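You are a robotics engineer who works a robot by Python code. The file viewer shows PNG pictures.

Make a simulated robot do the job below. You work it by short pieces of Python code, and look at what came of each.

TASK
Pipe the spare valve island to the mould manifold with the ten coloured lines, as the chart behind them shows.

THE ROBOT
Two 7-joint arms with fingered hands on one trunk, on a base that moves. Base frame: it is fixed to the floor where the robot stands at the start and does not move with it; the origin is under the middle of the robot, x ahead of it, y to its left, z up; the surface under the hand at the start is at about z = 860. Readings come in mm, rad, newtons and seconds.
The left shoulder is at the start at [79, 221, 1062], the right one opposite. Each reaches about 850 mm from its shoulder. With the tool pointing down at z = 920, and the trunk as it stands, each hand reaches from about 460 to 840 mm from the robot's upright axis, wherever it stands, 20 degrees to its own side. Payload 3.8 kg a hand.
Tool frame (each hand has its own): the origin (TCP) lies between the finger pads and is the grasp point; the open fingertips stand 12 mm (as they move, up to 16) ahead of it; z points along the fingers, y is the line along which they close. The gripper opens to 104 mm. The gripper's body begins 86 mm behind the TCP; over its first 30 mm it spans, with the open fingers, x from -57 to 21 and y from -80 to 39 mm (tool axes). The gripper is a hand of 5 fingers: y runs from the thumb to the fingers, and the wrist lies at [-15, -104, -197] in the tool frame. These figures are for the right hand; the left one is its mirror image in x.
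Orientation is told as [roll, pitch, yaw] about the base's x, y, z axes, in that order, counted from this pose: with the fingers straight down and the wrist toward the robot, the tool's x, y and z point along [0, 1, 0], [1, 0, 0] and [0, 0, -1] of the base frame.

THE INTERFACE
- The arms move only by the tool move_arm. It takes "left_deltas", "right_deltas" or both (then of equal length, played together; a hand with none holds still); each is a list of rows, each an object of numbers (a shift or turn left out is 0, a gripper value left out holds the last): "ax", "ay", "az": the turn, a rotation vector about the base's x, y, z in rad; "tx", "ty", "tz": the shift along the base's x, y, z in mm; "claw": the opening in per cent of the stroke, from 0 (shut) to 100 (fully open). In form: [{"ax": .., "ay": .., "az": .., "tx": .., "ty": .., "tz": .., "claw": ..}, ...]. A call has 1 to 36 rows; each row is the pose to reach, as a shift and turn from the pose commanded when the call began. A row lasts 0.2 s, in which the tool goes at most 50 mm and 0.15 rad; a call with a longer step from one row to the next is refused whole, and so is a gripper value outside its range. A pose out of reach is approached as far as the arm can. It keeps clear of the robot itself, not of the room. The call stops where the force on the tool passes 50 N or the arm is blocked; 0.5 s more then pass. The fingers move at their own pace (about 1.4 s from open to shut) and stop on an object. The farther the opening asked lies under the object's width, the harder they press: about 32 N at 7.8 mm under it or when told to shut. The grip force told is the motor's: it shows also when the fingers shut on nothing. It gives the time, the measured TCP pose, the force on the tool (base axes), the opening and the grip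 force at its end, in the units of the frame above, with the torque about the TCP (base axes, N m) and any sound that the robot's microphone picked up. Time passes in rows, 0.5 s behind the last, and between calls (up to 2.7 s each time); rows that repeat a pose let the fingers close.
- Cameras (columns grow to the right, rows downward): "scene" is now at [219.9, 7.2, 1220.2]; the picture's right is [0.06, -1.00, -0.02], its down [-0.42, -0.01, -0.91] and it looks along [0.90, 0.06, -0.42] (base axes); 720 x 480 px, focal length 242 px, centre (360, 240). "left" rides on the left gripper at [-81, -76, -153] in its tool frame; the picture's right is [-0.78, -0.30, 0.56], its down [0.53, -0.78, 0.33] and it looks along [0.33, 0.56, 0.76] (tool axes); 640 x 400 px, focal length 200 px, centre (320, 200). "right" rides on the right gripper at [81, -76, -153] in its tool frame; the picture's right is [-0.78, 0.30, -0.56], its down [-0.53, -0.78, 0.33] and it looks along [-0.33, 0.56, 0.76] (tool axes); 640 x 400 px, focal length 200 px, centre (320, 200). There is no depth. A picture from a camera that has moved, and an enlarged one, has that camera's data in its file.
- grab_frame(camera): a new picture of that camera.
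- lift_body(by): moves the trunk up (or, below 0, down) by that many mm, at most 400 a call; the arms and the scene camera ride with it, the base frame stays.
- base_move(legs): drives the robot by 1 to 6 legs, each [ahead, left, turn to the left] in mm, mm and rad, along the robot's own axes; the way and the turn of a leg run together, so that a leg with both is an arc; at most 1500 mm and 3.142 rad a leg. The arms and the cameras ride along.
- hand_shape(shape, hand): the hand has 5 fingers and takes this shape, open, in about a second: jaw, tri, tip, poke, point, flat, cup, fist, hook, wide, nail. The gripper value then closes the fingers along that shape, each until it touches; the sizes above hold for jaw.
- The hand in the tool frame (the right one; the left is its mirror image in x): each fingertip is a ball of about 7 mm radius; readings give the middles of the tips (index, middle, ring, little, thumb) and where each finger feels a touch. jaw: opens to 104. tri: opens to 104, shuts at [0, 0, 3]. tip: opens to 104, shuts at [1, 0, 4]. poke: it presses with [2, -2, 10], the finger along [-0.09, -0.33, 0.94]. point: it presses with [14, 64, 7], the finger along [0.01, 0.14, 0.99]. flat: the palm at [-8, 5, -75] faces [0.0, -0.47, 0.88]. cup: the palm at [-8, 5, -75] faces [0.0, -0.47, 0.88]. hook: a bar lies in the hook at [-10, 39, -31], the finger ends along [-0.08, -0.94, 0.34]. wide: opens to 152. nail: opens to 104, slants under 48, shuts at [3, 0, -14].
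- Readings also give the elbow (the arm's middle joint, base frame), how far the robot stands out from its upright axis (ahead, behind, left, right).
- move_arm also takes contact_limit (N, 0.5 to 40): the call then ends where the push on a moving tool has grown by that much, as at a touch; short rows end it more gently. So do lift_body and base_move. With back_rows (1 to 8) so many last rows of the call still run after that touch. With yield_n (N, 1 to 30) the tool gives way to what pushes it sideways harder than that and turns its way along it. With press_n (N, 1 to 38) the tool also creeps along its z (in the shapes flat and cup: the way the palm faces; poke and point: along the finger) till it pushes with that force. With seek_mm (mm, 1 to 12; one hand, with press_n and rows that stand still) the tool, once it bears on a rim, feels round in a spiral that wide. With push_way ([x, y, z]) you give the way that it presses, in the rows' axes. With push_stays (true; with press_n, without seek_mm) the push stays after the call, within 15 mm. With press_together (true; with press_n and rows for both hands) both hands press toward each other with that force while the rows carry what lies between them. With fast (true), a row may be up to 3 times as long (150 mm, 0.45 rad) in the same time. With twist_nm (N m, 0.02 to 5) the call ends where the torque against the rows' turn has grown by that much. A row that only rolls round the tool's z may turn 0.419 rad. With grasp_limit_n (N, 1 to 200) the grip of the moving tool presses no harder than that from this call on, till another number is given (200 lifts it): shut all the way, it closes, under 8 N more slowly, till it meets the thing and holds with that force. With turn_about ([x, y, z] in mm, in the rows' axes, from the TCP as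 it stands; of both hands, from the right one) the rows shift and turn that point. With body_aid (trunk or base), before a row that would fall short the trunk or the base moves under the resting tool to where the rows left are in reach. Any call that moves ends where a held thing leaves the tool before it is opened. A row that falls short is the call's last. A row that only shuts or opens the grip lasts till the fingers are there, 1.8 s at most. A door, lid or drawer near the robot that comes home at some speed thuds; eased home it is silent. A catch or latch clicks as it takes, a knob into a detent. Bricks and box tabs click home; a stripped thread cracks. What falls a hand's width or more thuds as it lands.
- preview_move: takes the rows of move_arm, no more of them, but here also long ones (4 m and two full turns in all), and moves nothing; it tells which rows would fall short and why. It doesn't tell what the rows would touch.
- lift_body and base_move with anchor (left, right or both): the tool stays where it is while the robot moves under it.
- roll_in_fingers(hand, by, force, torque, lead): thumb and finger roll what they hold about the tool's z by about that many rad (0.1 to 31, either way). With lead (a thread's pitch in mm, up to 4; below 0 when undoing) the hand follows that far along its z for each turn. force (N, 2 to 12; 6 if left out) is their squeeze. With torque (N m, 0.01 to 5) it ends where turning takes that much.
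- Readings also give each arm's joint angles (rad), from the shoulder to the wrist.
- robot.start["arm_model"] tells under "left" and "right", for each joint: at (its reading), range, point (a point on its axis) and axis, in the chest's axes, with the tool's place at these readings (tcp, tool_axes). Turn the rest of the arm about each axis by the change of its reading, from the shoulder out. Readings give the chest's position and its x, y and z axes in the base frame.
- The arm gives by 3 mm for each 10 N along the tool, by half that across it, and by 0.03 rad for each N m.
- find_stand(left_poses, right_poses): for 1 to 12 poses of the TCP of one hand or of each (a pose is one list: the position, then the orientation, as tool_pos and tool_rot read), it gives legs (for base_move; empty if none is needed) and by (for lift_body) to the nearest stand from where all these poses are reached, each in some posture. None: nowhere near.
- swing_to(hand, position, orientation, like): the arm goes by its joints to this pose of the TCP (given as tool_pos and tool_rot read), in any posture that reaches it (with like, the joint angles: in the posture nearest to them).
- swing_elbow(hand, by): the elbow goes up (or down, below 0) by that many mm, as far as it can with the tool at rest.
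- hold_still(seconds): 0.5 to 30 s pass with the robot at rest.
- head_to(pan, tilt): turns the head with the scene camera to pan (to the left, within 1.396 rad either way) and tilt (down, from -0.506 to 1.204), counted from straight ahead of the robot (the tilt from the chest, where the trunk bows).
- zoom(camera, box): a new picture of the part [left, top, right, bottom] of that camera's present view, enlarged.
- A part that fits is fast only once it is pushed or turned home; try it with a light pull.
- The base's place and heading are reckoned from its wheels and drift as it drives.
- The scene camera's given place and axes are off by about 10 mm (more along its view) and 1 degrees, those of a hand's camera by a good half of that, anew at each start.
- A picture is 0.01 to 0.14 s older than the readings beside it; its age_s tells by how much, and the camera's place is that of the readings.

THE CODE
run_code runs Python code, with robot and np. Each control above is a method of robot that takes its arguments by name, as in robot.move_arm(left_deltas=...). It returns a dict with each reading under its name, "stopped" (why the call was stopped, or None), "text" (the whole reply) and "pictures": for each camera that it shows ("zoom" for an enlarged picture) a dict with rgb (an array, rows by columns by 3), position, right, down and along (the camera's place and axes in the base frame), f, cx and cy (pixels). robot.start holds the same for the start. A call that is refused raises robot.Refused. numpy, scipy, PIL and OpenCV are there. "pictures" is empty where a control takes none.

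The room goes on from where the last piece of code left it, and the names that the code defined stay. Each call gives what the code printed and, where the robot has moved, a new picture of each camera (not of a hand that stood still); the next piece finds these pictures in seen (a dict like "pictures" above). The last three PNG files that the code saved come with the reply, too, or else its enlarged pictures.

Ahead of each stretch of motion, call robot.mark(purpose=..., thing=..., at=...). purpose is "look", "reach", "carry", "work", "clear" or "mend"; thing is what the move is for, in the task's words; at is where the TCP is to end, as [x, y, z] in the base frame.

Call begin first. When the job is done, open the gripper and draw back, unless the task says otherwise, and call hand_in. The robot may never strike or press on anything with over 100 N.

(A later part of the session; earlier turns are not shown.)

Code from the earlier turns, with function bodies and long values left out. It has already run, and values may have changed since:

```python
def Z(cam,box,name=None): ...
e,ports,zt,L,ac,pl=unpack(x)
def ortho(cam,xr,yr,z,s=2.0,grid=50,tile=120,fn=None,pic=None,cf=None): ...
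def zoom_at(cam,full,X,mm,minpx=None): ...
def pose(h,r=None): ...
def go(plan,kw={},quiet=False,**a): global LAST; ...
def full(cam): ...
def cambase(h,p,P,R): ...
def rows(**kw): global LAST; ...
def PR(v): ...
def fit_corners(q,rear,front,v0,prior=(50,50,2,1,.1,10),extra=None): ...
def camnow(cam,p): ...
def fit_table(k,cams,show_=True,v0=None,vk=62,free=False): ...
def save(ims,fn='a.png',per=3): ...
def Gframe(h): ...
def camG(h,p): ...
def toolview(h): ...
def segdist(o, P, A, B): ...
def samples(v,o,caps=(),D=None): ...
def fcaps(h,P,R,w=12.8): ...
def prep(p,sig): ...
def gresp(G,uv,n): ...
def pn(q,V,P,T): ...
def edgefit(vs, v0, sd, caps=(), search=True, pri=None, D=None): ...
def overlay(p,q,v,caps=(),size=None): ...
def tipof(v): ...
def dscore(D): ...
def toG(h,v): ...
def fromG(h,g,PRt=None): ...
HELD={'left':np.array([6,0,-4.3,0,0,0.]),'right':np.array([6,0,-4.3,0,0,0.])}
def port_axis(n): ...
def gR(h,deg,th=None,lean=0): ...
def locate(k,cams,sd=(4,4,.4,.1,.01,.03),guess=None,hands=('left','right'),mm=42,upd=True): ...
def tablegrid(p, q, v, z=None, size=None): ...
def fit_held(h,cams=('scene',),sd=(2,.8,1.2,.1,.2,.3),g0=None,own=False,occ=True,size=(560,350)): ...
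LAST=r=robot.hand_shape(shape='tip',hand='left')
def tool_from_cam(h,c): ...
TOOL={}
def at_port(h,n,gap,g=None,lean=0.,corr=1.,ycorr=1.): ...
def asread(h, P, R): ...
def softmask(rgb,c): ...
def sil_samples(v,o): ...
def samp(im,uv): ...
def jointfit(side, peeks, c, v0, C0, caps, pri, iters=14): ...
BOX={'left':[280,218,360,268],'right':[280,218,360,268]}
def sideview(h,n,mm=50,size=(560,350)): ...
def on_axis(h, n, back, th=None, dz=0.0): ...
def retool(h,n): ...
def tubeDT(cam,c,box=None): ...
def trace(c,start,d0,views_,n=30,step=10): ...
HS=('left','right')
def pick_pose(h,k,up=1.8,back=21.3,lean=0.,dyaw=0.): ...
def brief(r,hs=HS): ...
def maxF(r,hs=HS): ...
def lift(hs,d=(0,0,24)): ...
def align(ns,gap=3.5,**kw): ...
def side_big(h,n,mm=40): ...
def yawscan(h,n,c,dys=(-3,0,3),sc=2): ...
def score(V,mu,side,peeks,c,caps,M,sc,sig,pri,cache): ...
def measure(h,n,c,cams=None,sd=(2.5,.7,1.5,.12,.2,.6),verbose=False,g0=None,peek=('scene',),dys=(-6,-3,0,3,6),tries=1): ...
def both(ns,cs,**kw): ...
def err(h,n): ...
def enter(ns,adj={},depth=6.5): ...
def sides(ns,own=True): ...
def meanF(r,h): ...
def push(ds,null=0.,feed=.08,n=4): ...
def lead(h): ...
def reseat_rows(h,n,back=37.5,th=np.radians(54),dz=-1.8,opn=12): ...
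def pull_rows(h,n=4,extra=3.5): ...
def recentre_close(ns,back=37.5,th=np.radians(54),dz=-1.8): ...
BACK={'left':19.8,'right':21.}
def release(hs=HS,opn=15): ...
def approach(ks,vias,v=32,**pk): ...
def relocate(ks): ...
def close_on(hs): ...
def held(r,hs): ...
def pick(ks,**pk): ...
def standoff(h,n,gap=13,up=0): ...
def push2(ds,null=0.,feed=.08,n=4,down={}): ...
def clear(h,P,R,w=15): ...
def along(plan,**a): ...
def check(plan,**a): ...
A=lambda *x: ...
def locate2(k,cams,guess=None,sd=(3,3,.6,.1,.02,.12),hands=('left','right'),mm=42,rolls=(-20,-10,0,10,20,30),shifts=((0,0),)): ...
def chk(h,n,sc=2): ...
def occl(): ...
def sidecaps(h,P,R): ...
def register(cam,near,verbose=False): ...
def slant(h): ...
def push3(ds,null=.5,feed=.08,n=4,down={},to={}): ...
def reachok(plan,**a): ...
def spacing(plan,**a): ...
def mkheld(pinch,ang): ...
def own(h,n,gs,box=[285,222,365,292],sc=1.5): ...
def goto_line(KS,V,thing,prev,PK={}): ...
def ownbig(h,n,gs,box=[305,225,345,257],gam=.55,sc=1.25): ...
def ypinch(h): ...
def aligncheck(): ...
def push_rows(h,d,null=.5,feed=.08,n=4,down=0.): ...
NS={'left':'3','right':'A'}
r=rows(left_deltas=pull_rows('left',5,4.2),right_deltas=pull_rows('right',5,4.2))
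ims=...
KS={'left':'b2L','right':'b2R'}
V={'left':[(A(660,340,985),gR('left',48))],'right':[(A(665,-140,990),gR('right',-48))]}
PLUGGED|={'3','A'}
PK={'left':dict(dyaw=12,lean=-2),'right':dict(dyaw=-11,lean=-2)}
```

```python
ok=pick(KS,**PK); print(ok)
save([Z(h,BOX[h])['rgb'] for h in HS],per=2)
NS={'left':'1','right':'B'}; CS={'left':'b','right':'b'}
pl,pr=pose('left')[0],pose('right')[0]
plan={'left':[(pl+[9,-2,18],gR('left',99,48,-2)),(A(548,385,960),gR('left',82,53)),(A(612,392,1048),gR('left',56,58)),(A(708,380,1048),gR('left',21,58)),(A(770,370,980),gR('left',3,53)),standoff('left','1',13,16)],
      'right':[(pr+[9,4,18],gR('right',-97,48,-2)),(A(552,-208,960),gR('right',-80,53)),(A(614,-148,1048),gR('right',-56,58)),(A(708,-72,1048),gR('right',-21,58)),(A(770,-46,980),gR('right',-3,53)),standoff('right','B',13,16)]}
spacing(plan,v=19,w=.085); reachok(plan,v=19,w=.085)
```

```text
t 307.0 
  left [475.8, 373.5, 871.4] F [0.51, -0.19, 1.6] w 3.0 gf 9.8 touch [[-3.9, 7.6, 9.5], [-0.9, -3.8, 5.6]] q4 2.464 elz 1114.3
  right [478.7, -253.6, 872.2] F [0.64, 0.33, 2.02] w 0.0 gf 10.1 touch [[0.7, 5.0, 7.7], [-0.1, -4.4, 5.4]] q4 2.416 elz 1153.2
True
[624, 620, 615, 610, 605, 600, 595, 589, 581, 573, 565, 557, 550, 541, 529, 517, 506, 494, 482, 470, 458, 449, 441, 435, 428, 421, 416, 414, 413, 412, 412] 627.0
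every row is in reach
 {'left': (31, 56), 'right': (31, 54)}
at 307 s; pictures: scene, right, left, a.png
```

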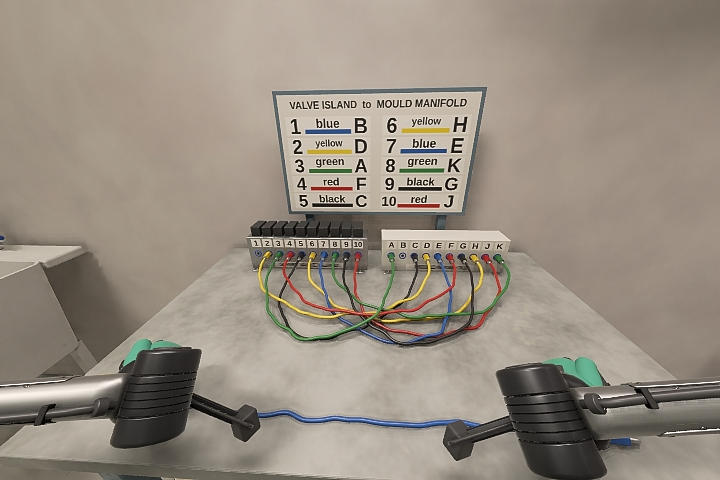

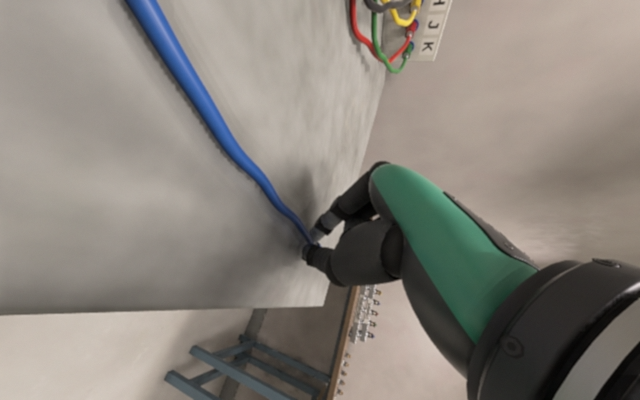

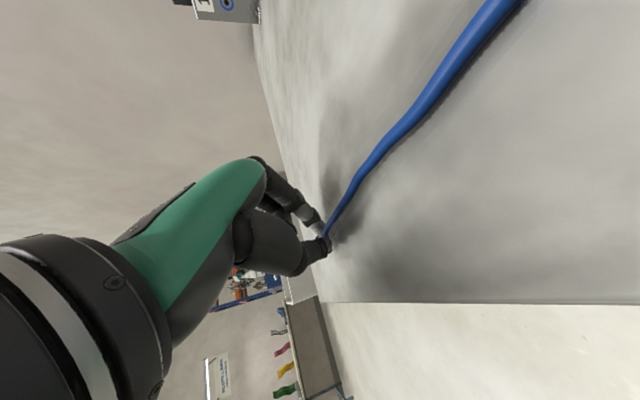

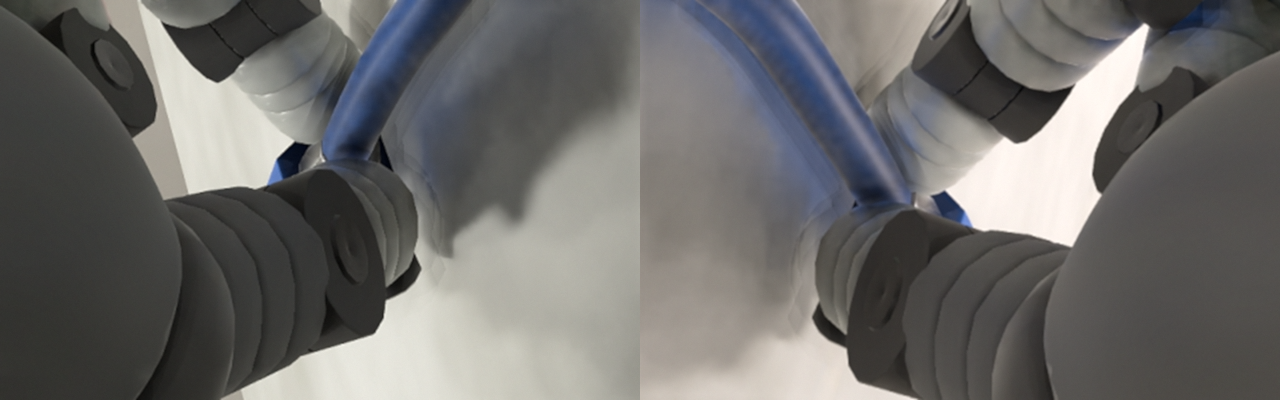

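```python
robot.mark(purpose='carry',thing='second blue line, to ports 1 and B',at=[float(x) for x in plan['left'][-1][0]])
r=go(plan,v=18,w=.08,quiet=True); brief(r)
if r['stopped'] is None: both(NS,CS)
```

```text
t 314.7 
  left [807.6, 369.3, 932.0] F [0.4, -0.3, -1.2] w 0.1 gf 4.1 touch [[-2.1, 2.4, 6.4], [-0.5, -3.6, 6.9]] q4 1.018 elz 1086.4
  right [812.4, -44.5, 930.3] F [-0.3, -0.7, -0.1] w 0.0 gf 4.0 touch [[1.7, 3.7, 6.5], [1.2, -4.6, 6.9]] q4 1.29 elz 1107.0
left 1 pinch [ 2.4 -0.7 -6.3] [ 5.5 -9.8 -6.6] port-tip [ 16.1  -4.7 -23.8] axis [  5.6 -10.1] alts -4.5:108 -4.7:108 -4.7:108 -4.7:108 -4.6:108 tool-read [-0.6 -0.2 -0.1]
right B pinch [ 5.6  0.5 -6.5] [-1.4 -1.5  4.5] port-tip [ 11.3   1.5 -15.3] axis [-0.9 -1.9] alts 1.6:120 1.8:119 1.6:120 1.5:120 1.5:120 tool-read [-0.5 -0.4  0.2]
at 315 s; pictures: scene, right, left, a.png
```

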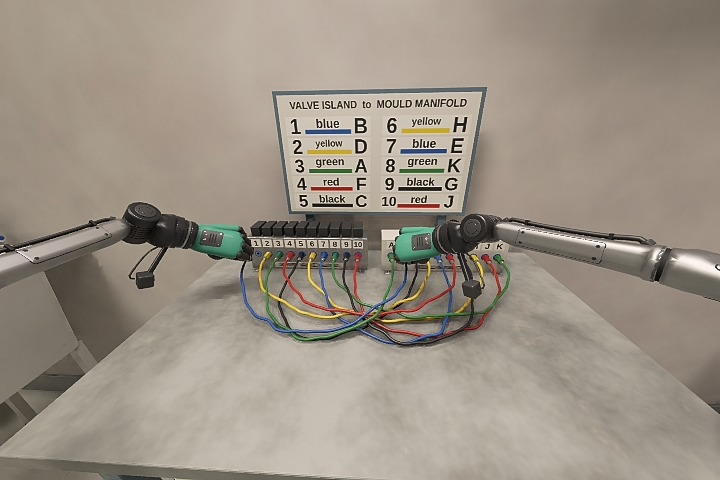

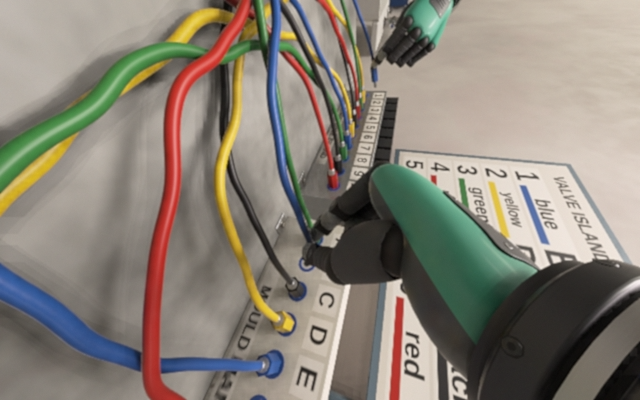

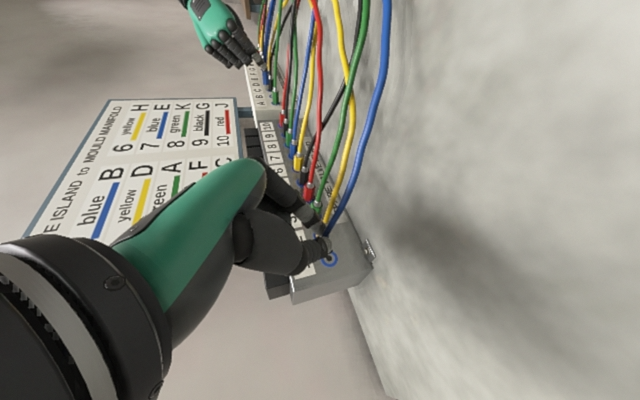

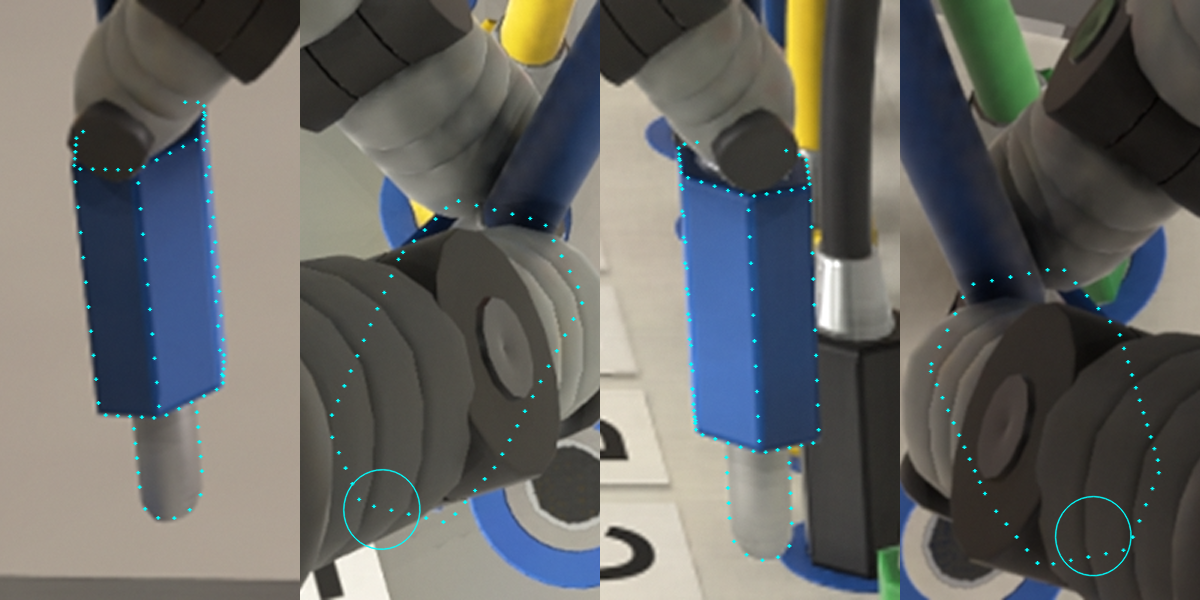

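```python
HELD['left']=mkheld([2.4,-.8,-6.3],[4.6,-9.8,-6.6]); HELD['right']=mkheld([5.8,.1,-6.6],[-1.4,-1.5,4.5])
for corr,yc in ((1,1),(.7,.7),(.5,.5)):
    for gap in (-7,-14,-21):
        print(corr,yc,gap,end=' '); reachok({'left':[at_port('left','1',gap,corr=corr,ycorr=yc)]},v=10)
for th in (47,50,53,56):
    P,R=at_port('left','1',-28); R=gR('left',-2,th); print('push end',th,end=' '); reachok({'left':[(P,R)]},v=10)
save([ownbig('left','1',[HELD['left']],box=[295,225,345,272],sc=1),ownbig('right','B',[HELD['right']],box=[295,225,345,272],sc=1)],per=2)
```

```text
1 1 -7 every row is in reach
 {'left': (5, 32)}
1 1 -14 left hand would fall short: row 6 (row 6: the arm is stretched; short by 6.0 mm and 0.035 rad; the last pose is in reach with the trunk moved by -50.0 mm; with body_aid the robot looks for a place from which the rows are in reach)
 {'left': (6, 25)}
1 1 -21 left hand would fall short: row 5, 6 (row 5: the arm is stretched; short by 7.0 mm and 0.035 rad; the last pose is in reach with the trunk moved by -50.0 mm; with body_aid the robot looks for a place from which the rows are in reach)
 {'left': (6, 18)}
0.7 0.7 -7 every row is in reach
 {'left': (5, 33)}
0.7 0.7 -14 every row is in reach
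 {'left': (6, 26)}
0.7 0.7 -21 left hand would fall short: row 7 (row 7: the arm is stretched; short by 4.0 mm and 0.017 rad; the last pose is in reach with the trunk moved by -50.0 mm; with body_aid the robot looks for a place from which the rows are in reach)
 {'left': (7, 19)}
0.5 0.5 -7 every row is in reach
 {'left': (5, 33)}
0.5 0.5 -14 every row is in reach
 {'left': (6, 26)}
0.5 0.5 -21 every row is in reach
 {'left': (7, 19)}
push end 47 every row is in reach
 {'left': (7, 11)}
push end 50 every row is in reach
 {'left': (7, 11)}
push end 53 every row is in reach
 {'left': (7, 11)}
push end 56 every row is in reach
 {'left': (7, 11)}
(0, 255, 255) port-tip [ 16.11  -3.84 -23.79]
(0, 255, 255) port-tip [ 11.02   1.93 -15.13]
at 315 s; pictures: scene, a.png
```

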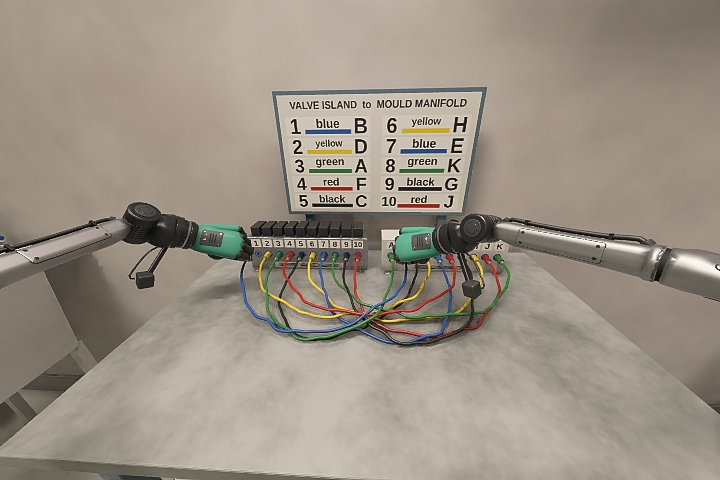

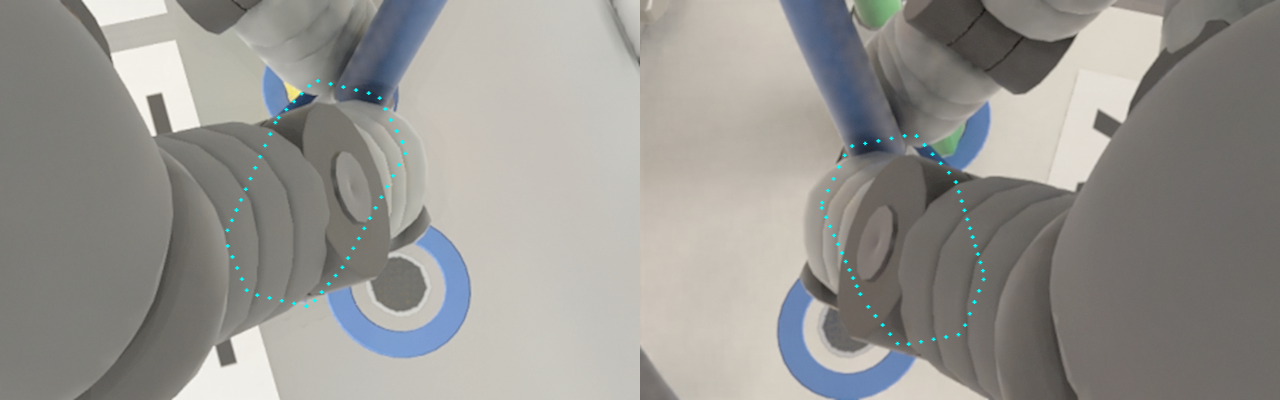

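```python
align(NS,corr=.65,ycorr=.6)
for h in NS: retool(h,NS[h]); print(h,err(h,NS[h]).round(1),(TOOL[h][0]-pose(h)[0]).round(1),round(ypinch(h),1))
save([chk(h,NS[h]) for h in NS],'s3.png',per=2)
save([own('left',NS['left'],[HELD['left']],box=[285,226,345,278],sc=1.1),own('right',NS['right'],[HELD['right']],box=[295,226,355,278],sc=1.1)],per=2)
```

```text
t 316.4 
  left [819.7, 365.6, 914.4] F [-0.7, 0.2, 0.0] w 0.1 gf 4.6 touch [[-2.1, 3.1, 5.9], [-0.8, -3.7, 6.2]] q4 0.705 elz 1074.5
  right [820.4, -43.3, 917.0] F [0.0, -0.6, 0.2] w 0.0 gf 4.6 touch [[1.5, 3.5, 7.0], [0.5, -3.5, 6.6]] q4 1.206 elz 1093.0
left [ 3.9 -0.  -0.5] [-0.4  1.6  0. ] -0.4
right [ 2.6  0.5 -1.1] [ 0.1 -0.9  0.9] 0.2
px/mm 13.445121999535301
px/mm 13.545975014568011
  reg left [('2', 10, -1.2, 0.7), ('3', 9, 0.3, 0.3), ('7', 13, -0.2, 0.3), ('8', 21, -0.3, 0.8), ('9', 7, 1.8, 1.6), ('10', 11, 0.1, 0.5), ('A', 44, 0.1, 0.4), ('B', 25, 0.1, 0.4)] [-0.65  1.35  0.36 -0.83 -0.16 -1.24  0.03 -0.11 -0.01]
(0, 255, 255) port-tip [ 3.86  0.   -0.47]
  reg right [('A', 21, -0.4, 1.2), ('D', 7, -0.0, 0.2), ('E', 44, 0.0, 0.3), ('10', 7, 0.1, 0.3), ('9', 23, 0.2, 1.0), ('8', 20, 0.3, 1.2)] [-1.03 -1.07  1.05  1.51 -0.47  0.07  0.04  0.02  0.05]
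(0, 255, 255) port-tip [ 2.65  0.47 -1.11]
at 316 s; pictures: scene, right, left, s3.png, a.png
```

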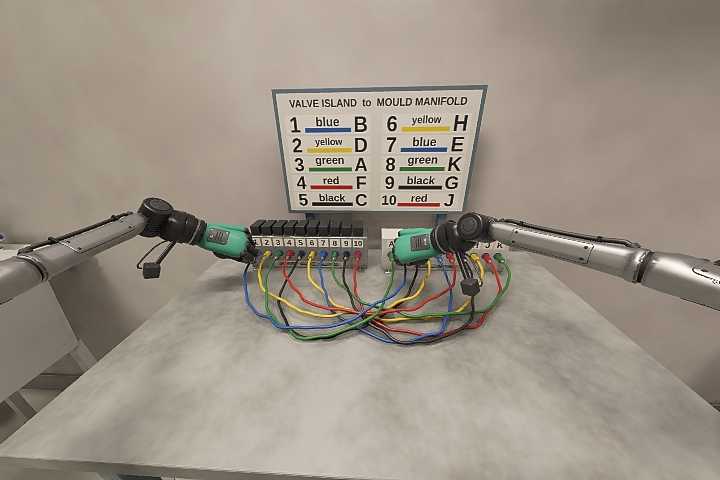

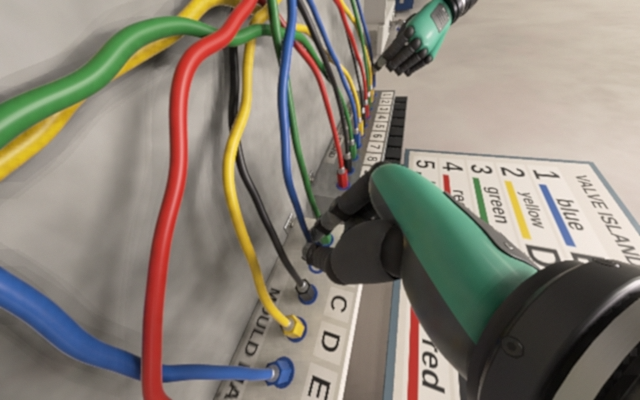

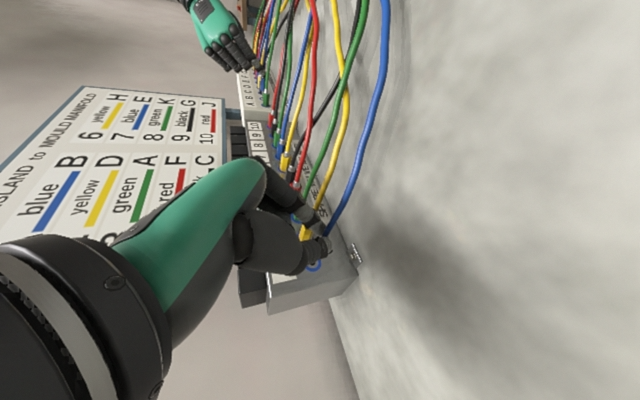

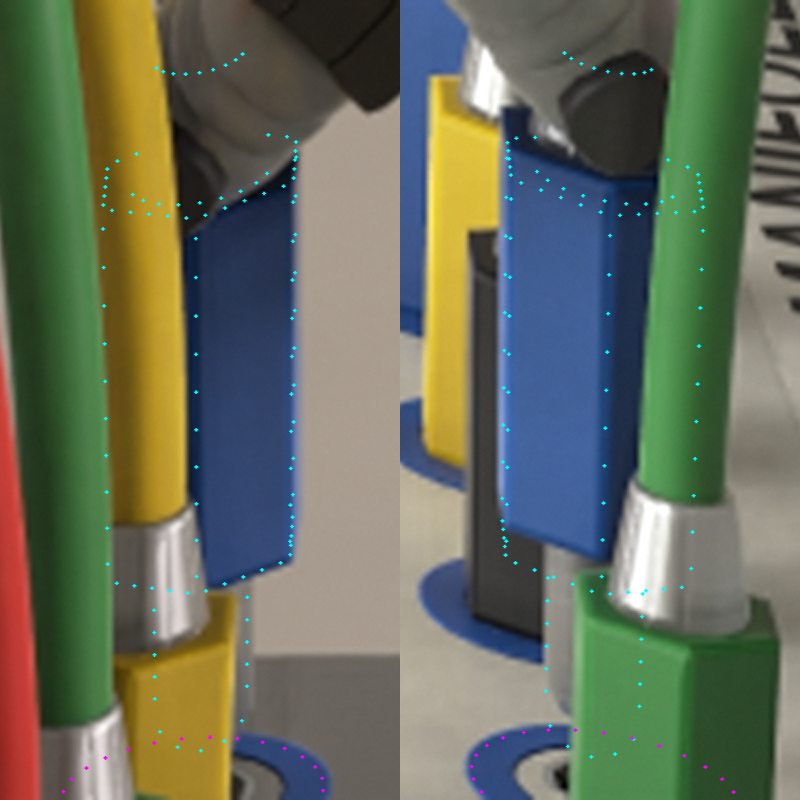

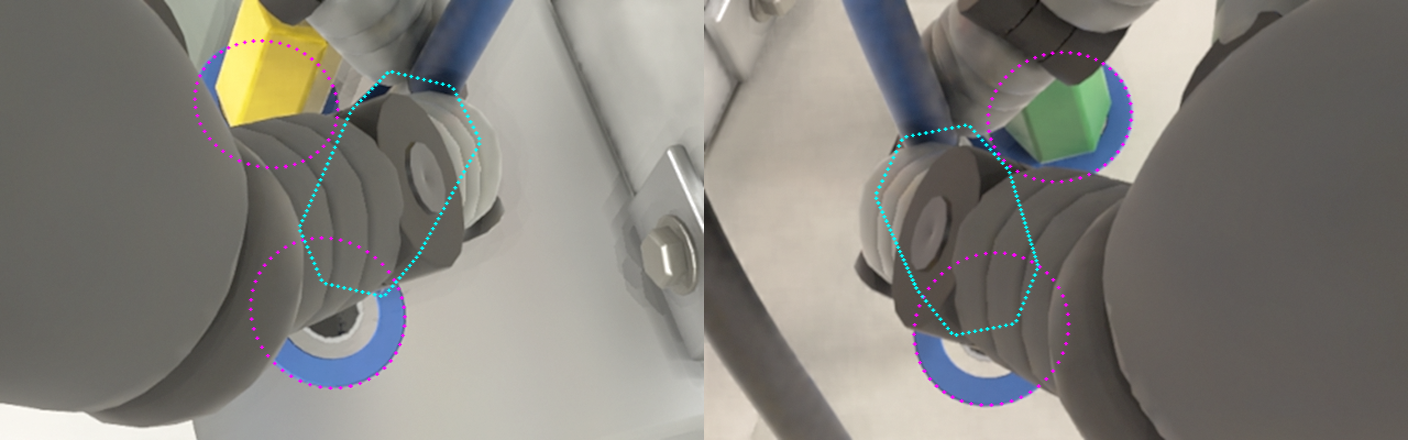

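```python
HELD['right']=mkheld([3.6,-.3,-6.3],[-1.4,-1.8,4.5])
v,ims=measure('right','B','b',sd=(1.2,.5,1,.05,.06,.2),verbose=True)
save([chk('right','B')],'s3.png',per=1)
save([ownbig('right','B',[HELD['right']],box=[295,228,345,275],sc=1.4)],per=1)
```

```text
reg right [('A', 21, -0.4, 1.2), ('E', 44, 0.0, 0.3), ('10', 7, 0.0, 0.2), ('9', 23, 0.1, 1.1), ('8', 20, 0.4, 1.2)] [-1.03 -1.08  1.05  1.5  -0.47  0.08  0.04  0.01  0.05]
  reg left [('B', 25, -0.0, 0.5), ('C', 18, 0.2, 0.3), ('A', 44, 0.2, 0.5), ('D', 15, -0.2, 0.7), ('E', 20, 0.0, 0.5), ('10', 11, -0.3, 0.4), ('F', 15, -0.5, 0.7), ('9', 6, -0.2, 1.3), ('G', 9, 0.0, 0.3)] [ 0.15  0.72  0.26 -0.7  -0.33 -2.27  0.01 -0.11 -0.02]
  reg scene [] [0. 0. 0. 0. 0. 0.]
right B pinch [ 3.8 -0.1 -6.2] [-2.  -1.2  4. ] port-tip [ 4.7  1.2 -1.3] axis [-0.6  0. ] alts 1.2:79 1.2:80 1.3:79 1.3:79 1.2:79 tool-read [ 0.  -1.   0.9]
px/mm 13.522743091139809
(0, 255, 255) port-tip [ 4.67  1.21 -1.26]
at 316 s; pictures: s3.png, a.png
```

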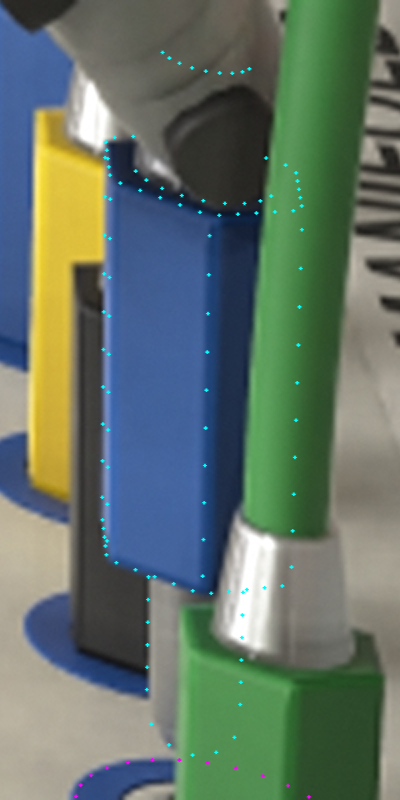

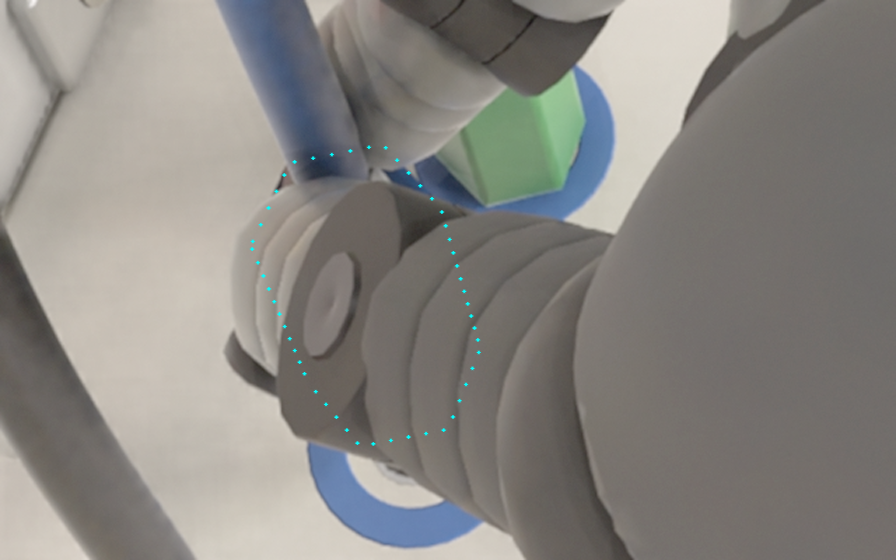

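```python
def enter2(ns,adj={},ramp={},depth=6.5):
    kw={}; p0={h:pose(h)[0] for h in ns}
    for h,n in ns.items():
        e=err(h,n)+adj.get(h,0); xs=np.r_[min(.5,e[0]-2),max(e[0]-1.5,.5),np.linspace(e[0],e[0]+depth,5)]; rp=ramp.get(h,(0,0)); ss=[0,0,0,0,.2,.6,1]
        kw[h+'_deltas']=[dict(tx=float(x),ty=float(e[1]+s*rp[0]),tz=float(e[2]+s*rp[1])) for x,s in zip(xs,ss)]
    r=rows(**kw,contact_limit=3.5); brief(r,tuple(ns))
    for h,n in ns.items(): print('  travel',h,(pose(h)[0]-p0[h]).round(1),'gap was',err(h,n)[0].round(1))
robot.mark(purpose='work',thing='second blue line, push into ports 1 and B',at=[float(x) for x in pose('left')[0]+[20,0,1]])
enter2(NS,adj={'left':A(0,0,-.4),'right':A(0,-.2,.1)},ramp={'left':(.8,1.5)})
save(sides(NS),'s2.png',per=4)
```

```text
t 318.3 
  left [827.8, 366.8, 914.5] F [-4.6, 0.1, -0.4] w 0.1 gf 8.0 touch [[-1.1, 2.5, 5.9], [-0.5, -4.5, 5.6]] q4 0.572 elz 1073.1
  right [828.7, -43.5, 917.3] F [-3.5, 0.4, -0.1] w 0.0 gf 8.0 touch [[0.7, 2.9, 6.6], [1.1, -4.0, 5.7]] q4 1.129 elz 1088.4
  travel left [8.1 1.2 0.1] gap was 3.9
  travel right [ 8.3 -0.2  0.3] gap was 4.7
at 318 s; pictures: scene, right, left, s2.png
```

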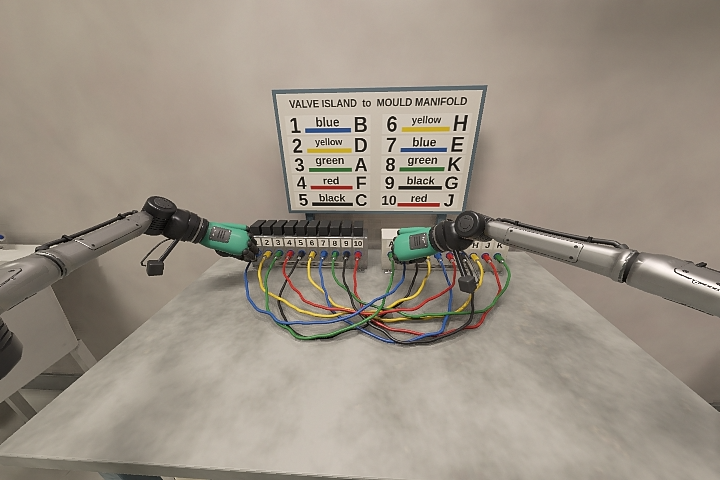

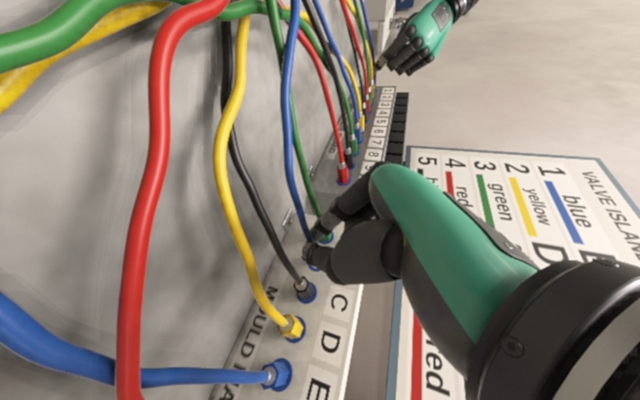

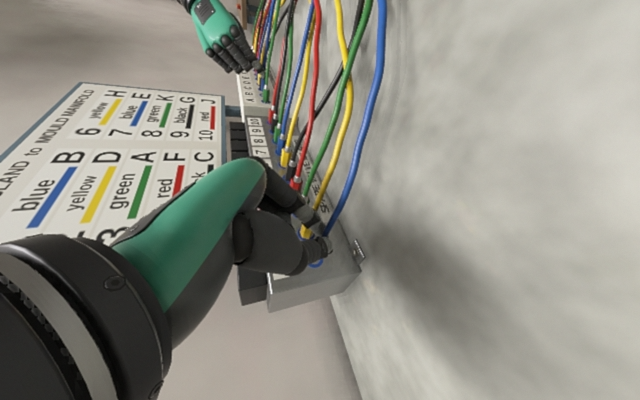

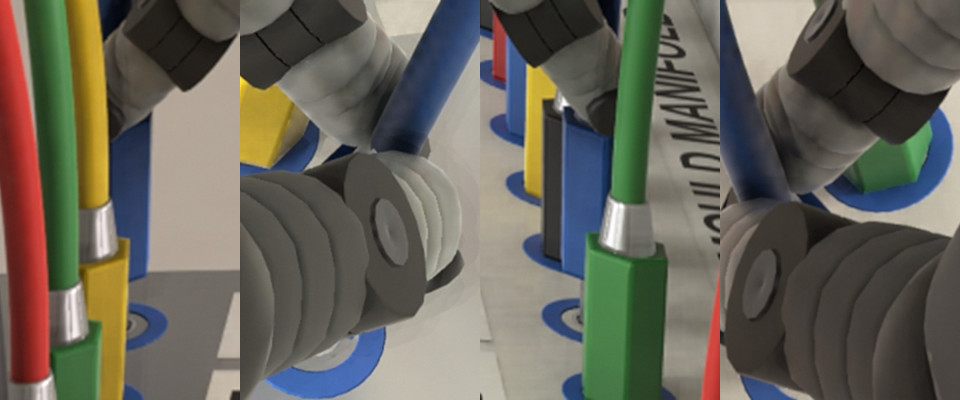

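```python
push3({'left':8,'right':9},n=5,to={'left':50})
save(sides(NS),'s2.png',per=4); print([l for l in LAST['text'].split('\n') if 'finger' in l])
```

```text
t 319.8 
  left [832.8, 368.2, 914.7] F [-10.18, -0.27, -0.63] w 0.1 gf 12.3 touch [[-1.5, 4.4, 6.6], [-1.1, -4.4, 5.8]] q4 0.766 elz 1061.4
  right [836.6, -42.5, 917.1] F [-7.76, 0.05, 0.01] w 0.0 gf 4.7 touch [[2.3, 0.3, 5.4], [1.2, -5.6, 5.9]] q4 1.075 elz 1083.6
  slant {'left': np.float64(49.6), 'right': np.float64(45.7)}
['left_fingertips: [[-0.7, 8.3, 4.9], [8.6, -2.3, -59.1], [25.4, -3.9, -66.0], [37.0, -5.8, -70.4], [-1.4, -8.4, 3.1]]', 'right_fingertips: [[2.3, 5.1, 4.1], [-9.0, -2.6, -53.5], [-24.7, -5.6, -60.6], [-36.3, -7.4, -67.2], [1.1, -12.5, 3.8]]']
at 320 s; pictures: scene, right, left, s2.png
```

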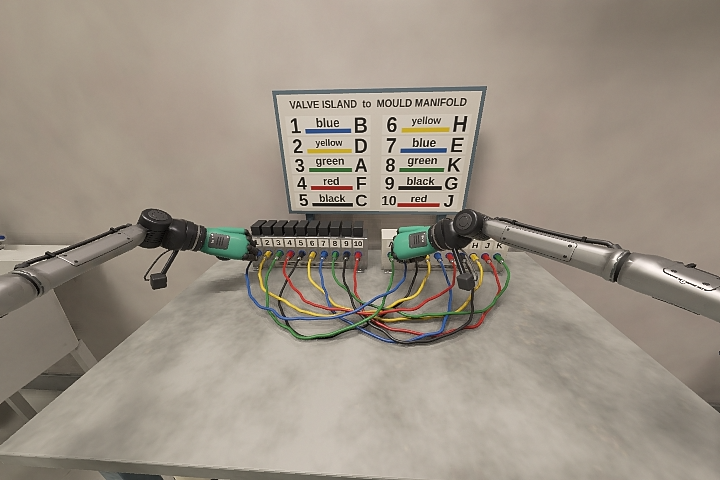

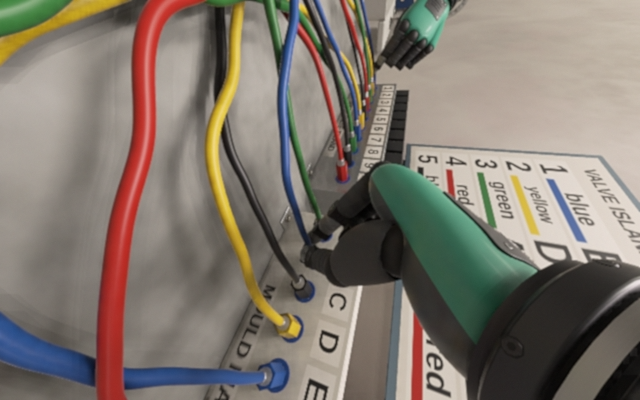

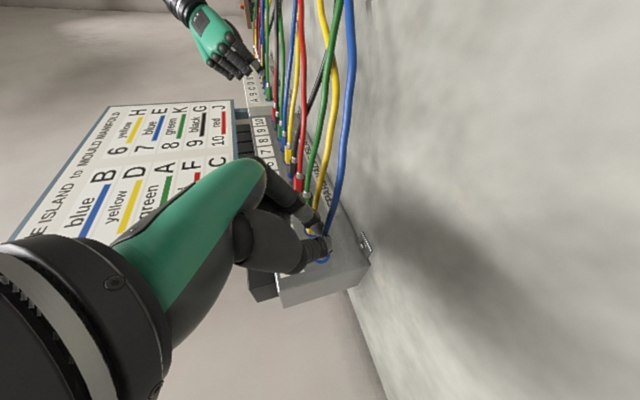

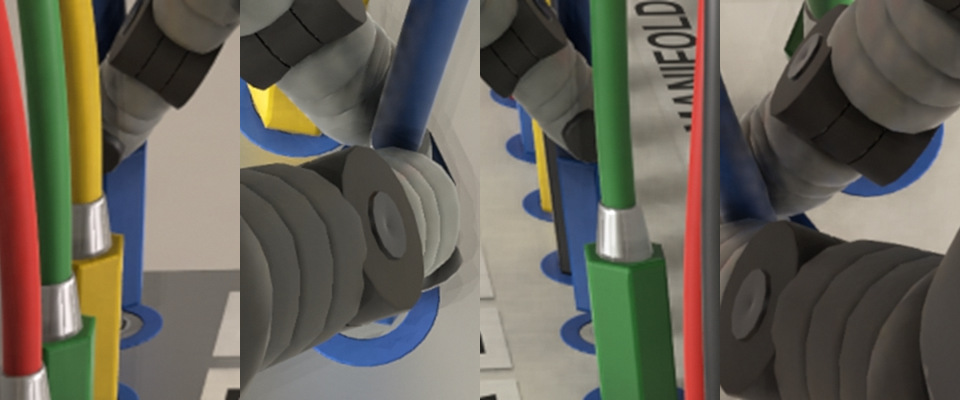

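```python
push3({'left':10,'right':11},down={'left':.2,'right':.6})
save(sides(NS),'s2.png',per=4)
```

```text
t 321.1  heard: snap, snap
  left [839.4, 367.4, 916.7] F [-16.05, -0.63, 0.63] w 0.1 gf 12.3 touch [[-1.8, 3.7, 6.1], [-1.1, -3.3, 6.5]] q4 0.656 elz 1060.7
  right [842.0, -41.8, 918.2] F [-15.87, 0.49, -0.81] w 0.0 gf 4.9 touch [[3.0, 0.8, 5.7], [2.5, -5.8, 6.6]] q4 0.998 elz 1079.1
  slant {'left': np.float64(49.4), 'right': np.float64(45.4)}
at 321 s; pictures: scene, right, left, s2.png
```

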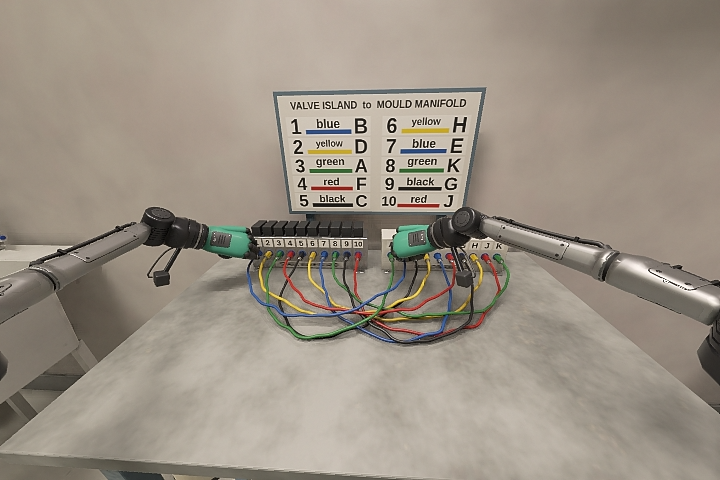

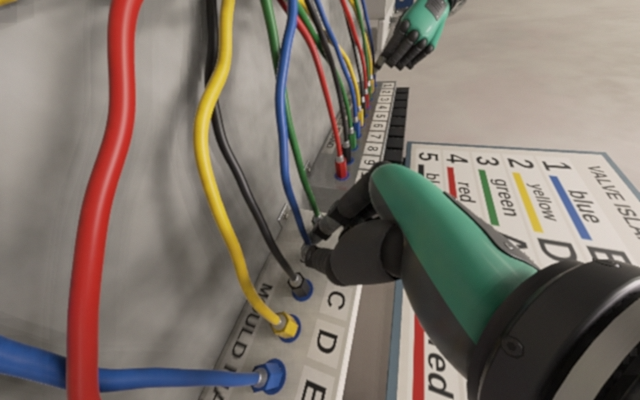

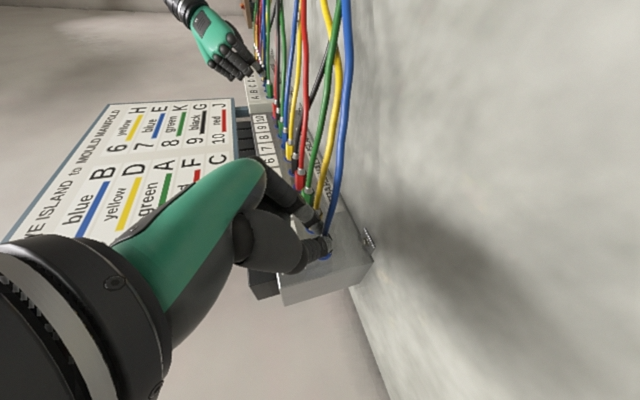

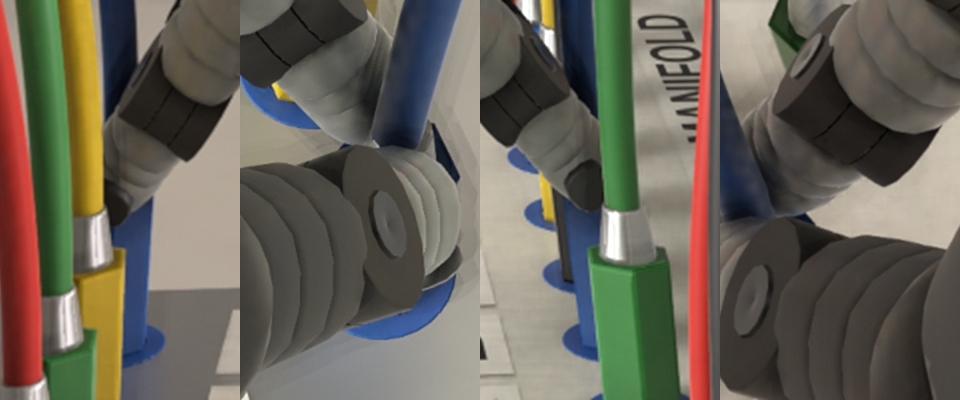

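```python
robot.mark(purpose='work',thing='second blue line, light pull check at 1 and B',at=[float(x) for x in pose('left')[0]-[8,0,0]])
r=rows(left_deltas=pull_rows('left',5,4.2),right_deltas=pull_rows('right',5,4.6)); brief(r)
save(sides(NS),'s2.png',per=4)
```

```text
t 322.2 
  left [836.5, 369.0, 913.8] F [3.76, 0.5, 2.42] w 0.1 gf 11.7 touch [[-0.8, 3.6, 6.3], [-1.0, -3.1, 6.1]] q4 0.798 elz 1056.4
  right [838.6, -43.4, 915.2] F [0.81, 2.1, 1.64] w 0.0 gf 4.9 touch [[-0.3, 1.1, 7.0], [0.6, -5.5, 7.7]] q4 1.086 elz 1087.8
at 322 s; pictures: scene, right, left, s2.png
```

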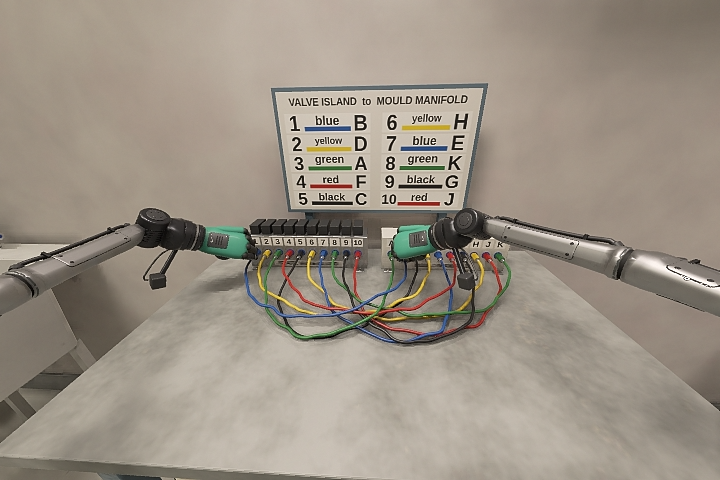

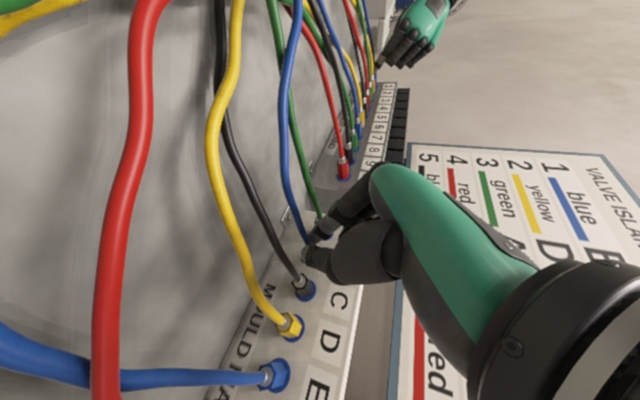

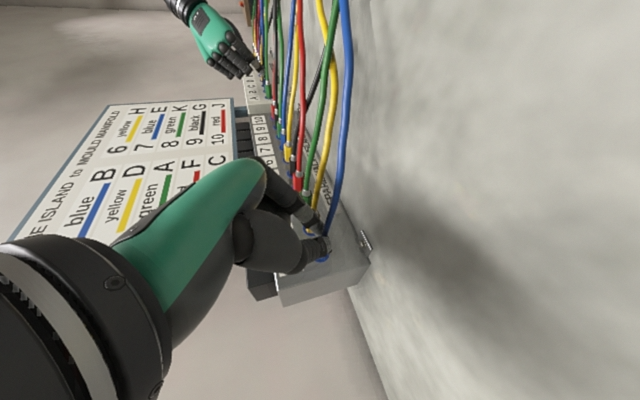

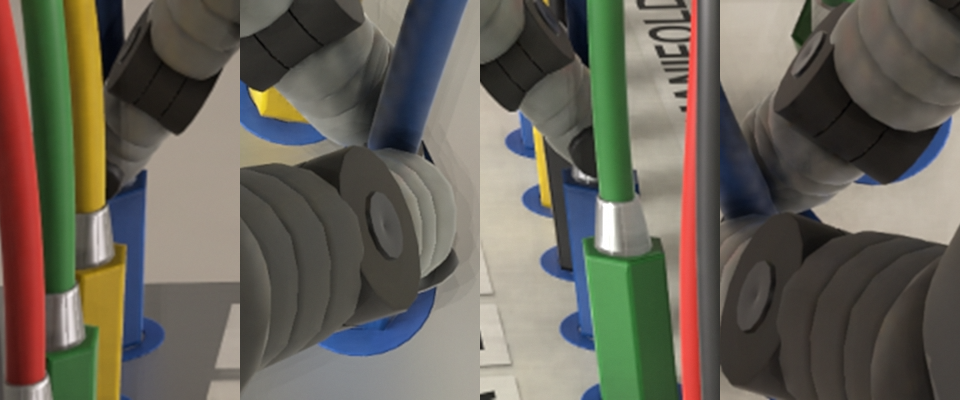

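```python
r=rows(right_deltas=[dict(tx=-2.,ty=.6,tz=.4),dict(tx=-4.,ty=1.,tz=.6),dict(tx=-4.,ty=1.,tz=.6),dict(tx=-4.,ty=1.,tz=.6)]); brief(r)
save(sides(NS),'s2.png',per=4)
```

```text
t 323.1 
  left [836.7, 369.0, 913.5] F [3.61, -0.14, 2.87] w 0.1 gf 11.8 touch [[-0.9, 4.4, 6.2], [-1.2, -3.1, 5.7]] q4 0.798 elz 1056.4
  right [836.7, -44.0, 915.3] F [6.61, 1.19, 1.03] w 0.0 gf 5.3 touch [[0.1, 1.0, 8.0], [-0.6, -5.7, 9.2]] q4 1.105 elz 1089.8
at 323 s; pictures: scene, s2.png
```

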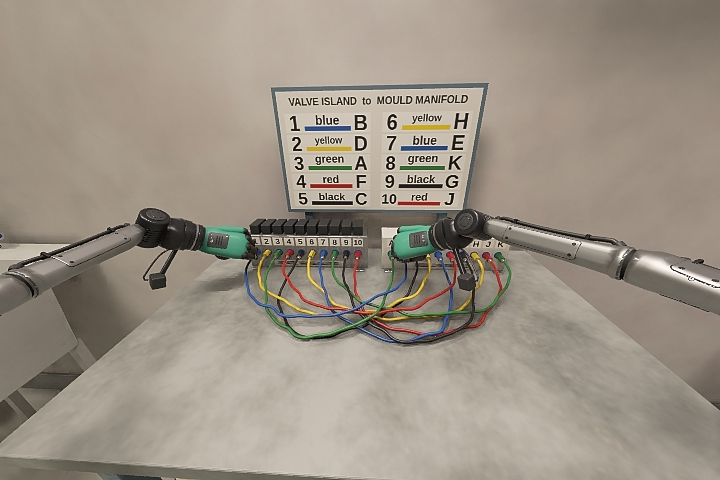

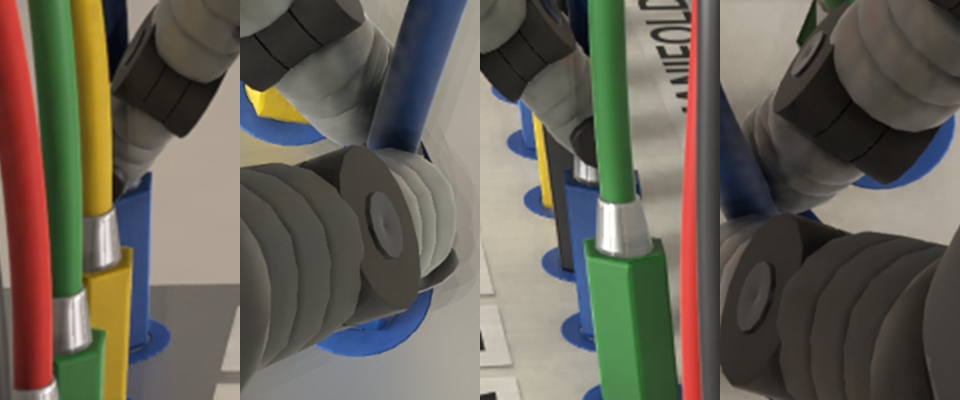

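```python
PLUGGED|={'1','B'}
plan={'left':[(A(790,375,985),gR('left',0)),(A(680,410,1030),gR('left',0))],'right':[(A(790,-75,990),gR('right',0)),(A(680,-300,1030),gR('right',0))]}
if reachok({h:[(pose(h)[0]+[-12,0,30],pose(h)[1])]+plan[h] for h in HS},v=32):
    robot.mark(purpose='clear',thing='the piped lines: let go and draw back',at=[680.,410.,1030.])
    release()
    r=go(plan,v=32,claw={'left':{3:100},'right':{3:100}},quiet=True); brief(r)
f0=full('scene')
ims=[zoom_at('scene',f0,(ports[a]+ports[b])/2+[-10,0,5],95)['rgb'] for a,b in (('1','5'),('6','10'),('A','E'),('F','K'))]
save(ims,'s2.png',per=2)
Z('scene',[235,75,525,268],'s3.png')
ortho('scene',(580,960),(-380,450),zt+10,1.8,grid=0,fn='o.png')
```

```text
every row is in reach
 {'left': (13, 29), 'right': (13, 34)}
t 327.3 
  left [680.4, 410.9, 1030.2] F [0.2, 0.4, -0.7] w 97.9 gf 0.2 touch [] q4 1.51 elz 1086.6
  right [681.4, -299.9, 1029.1] F [0.0, 0.7, 0.3] w 95.7 gf 0.1 touch [] q4 1.663 elz 1096.2
at 330 s; pictures: scene, right, left, s2.png, s3.png, o.png
```

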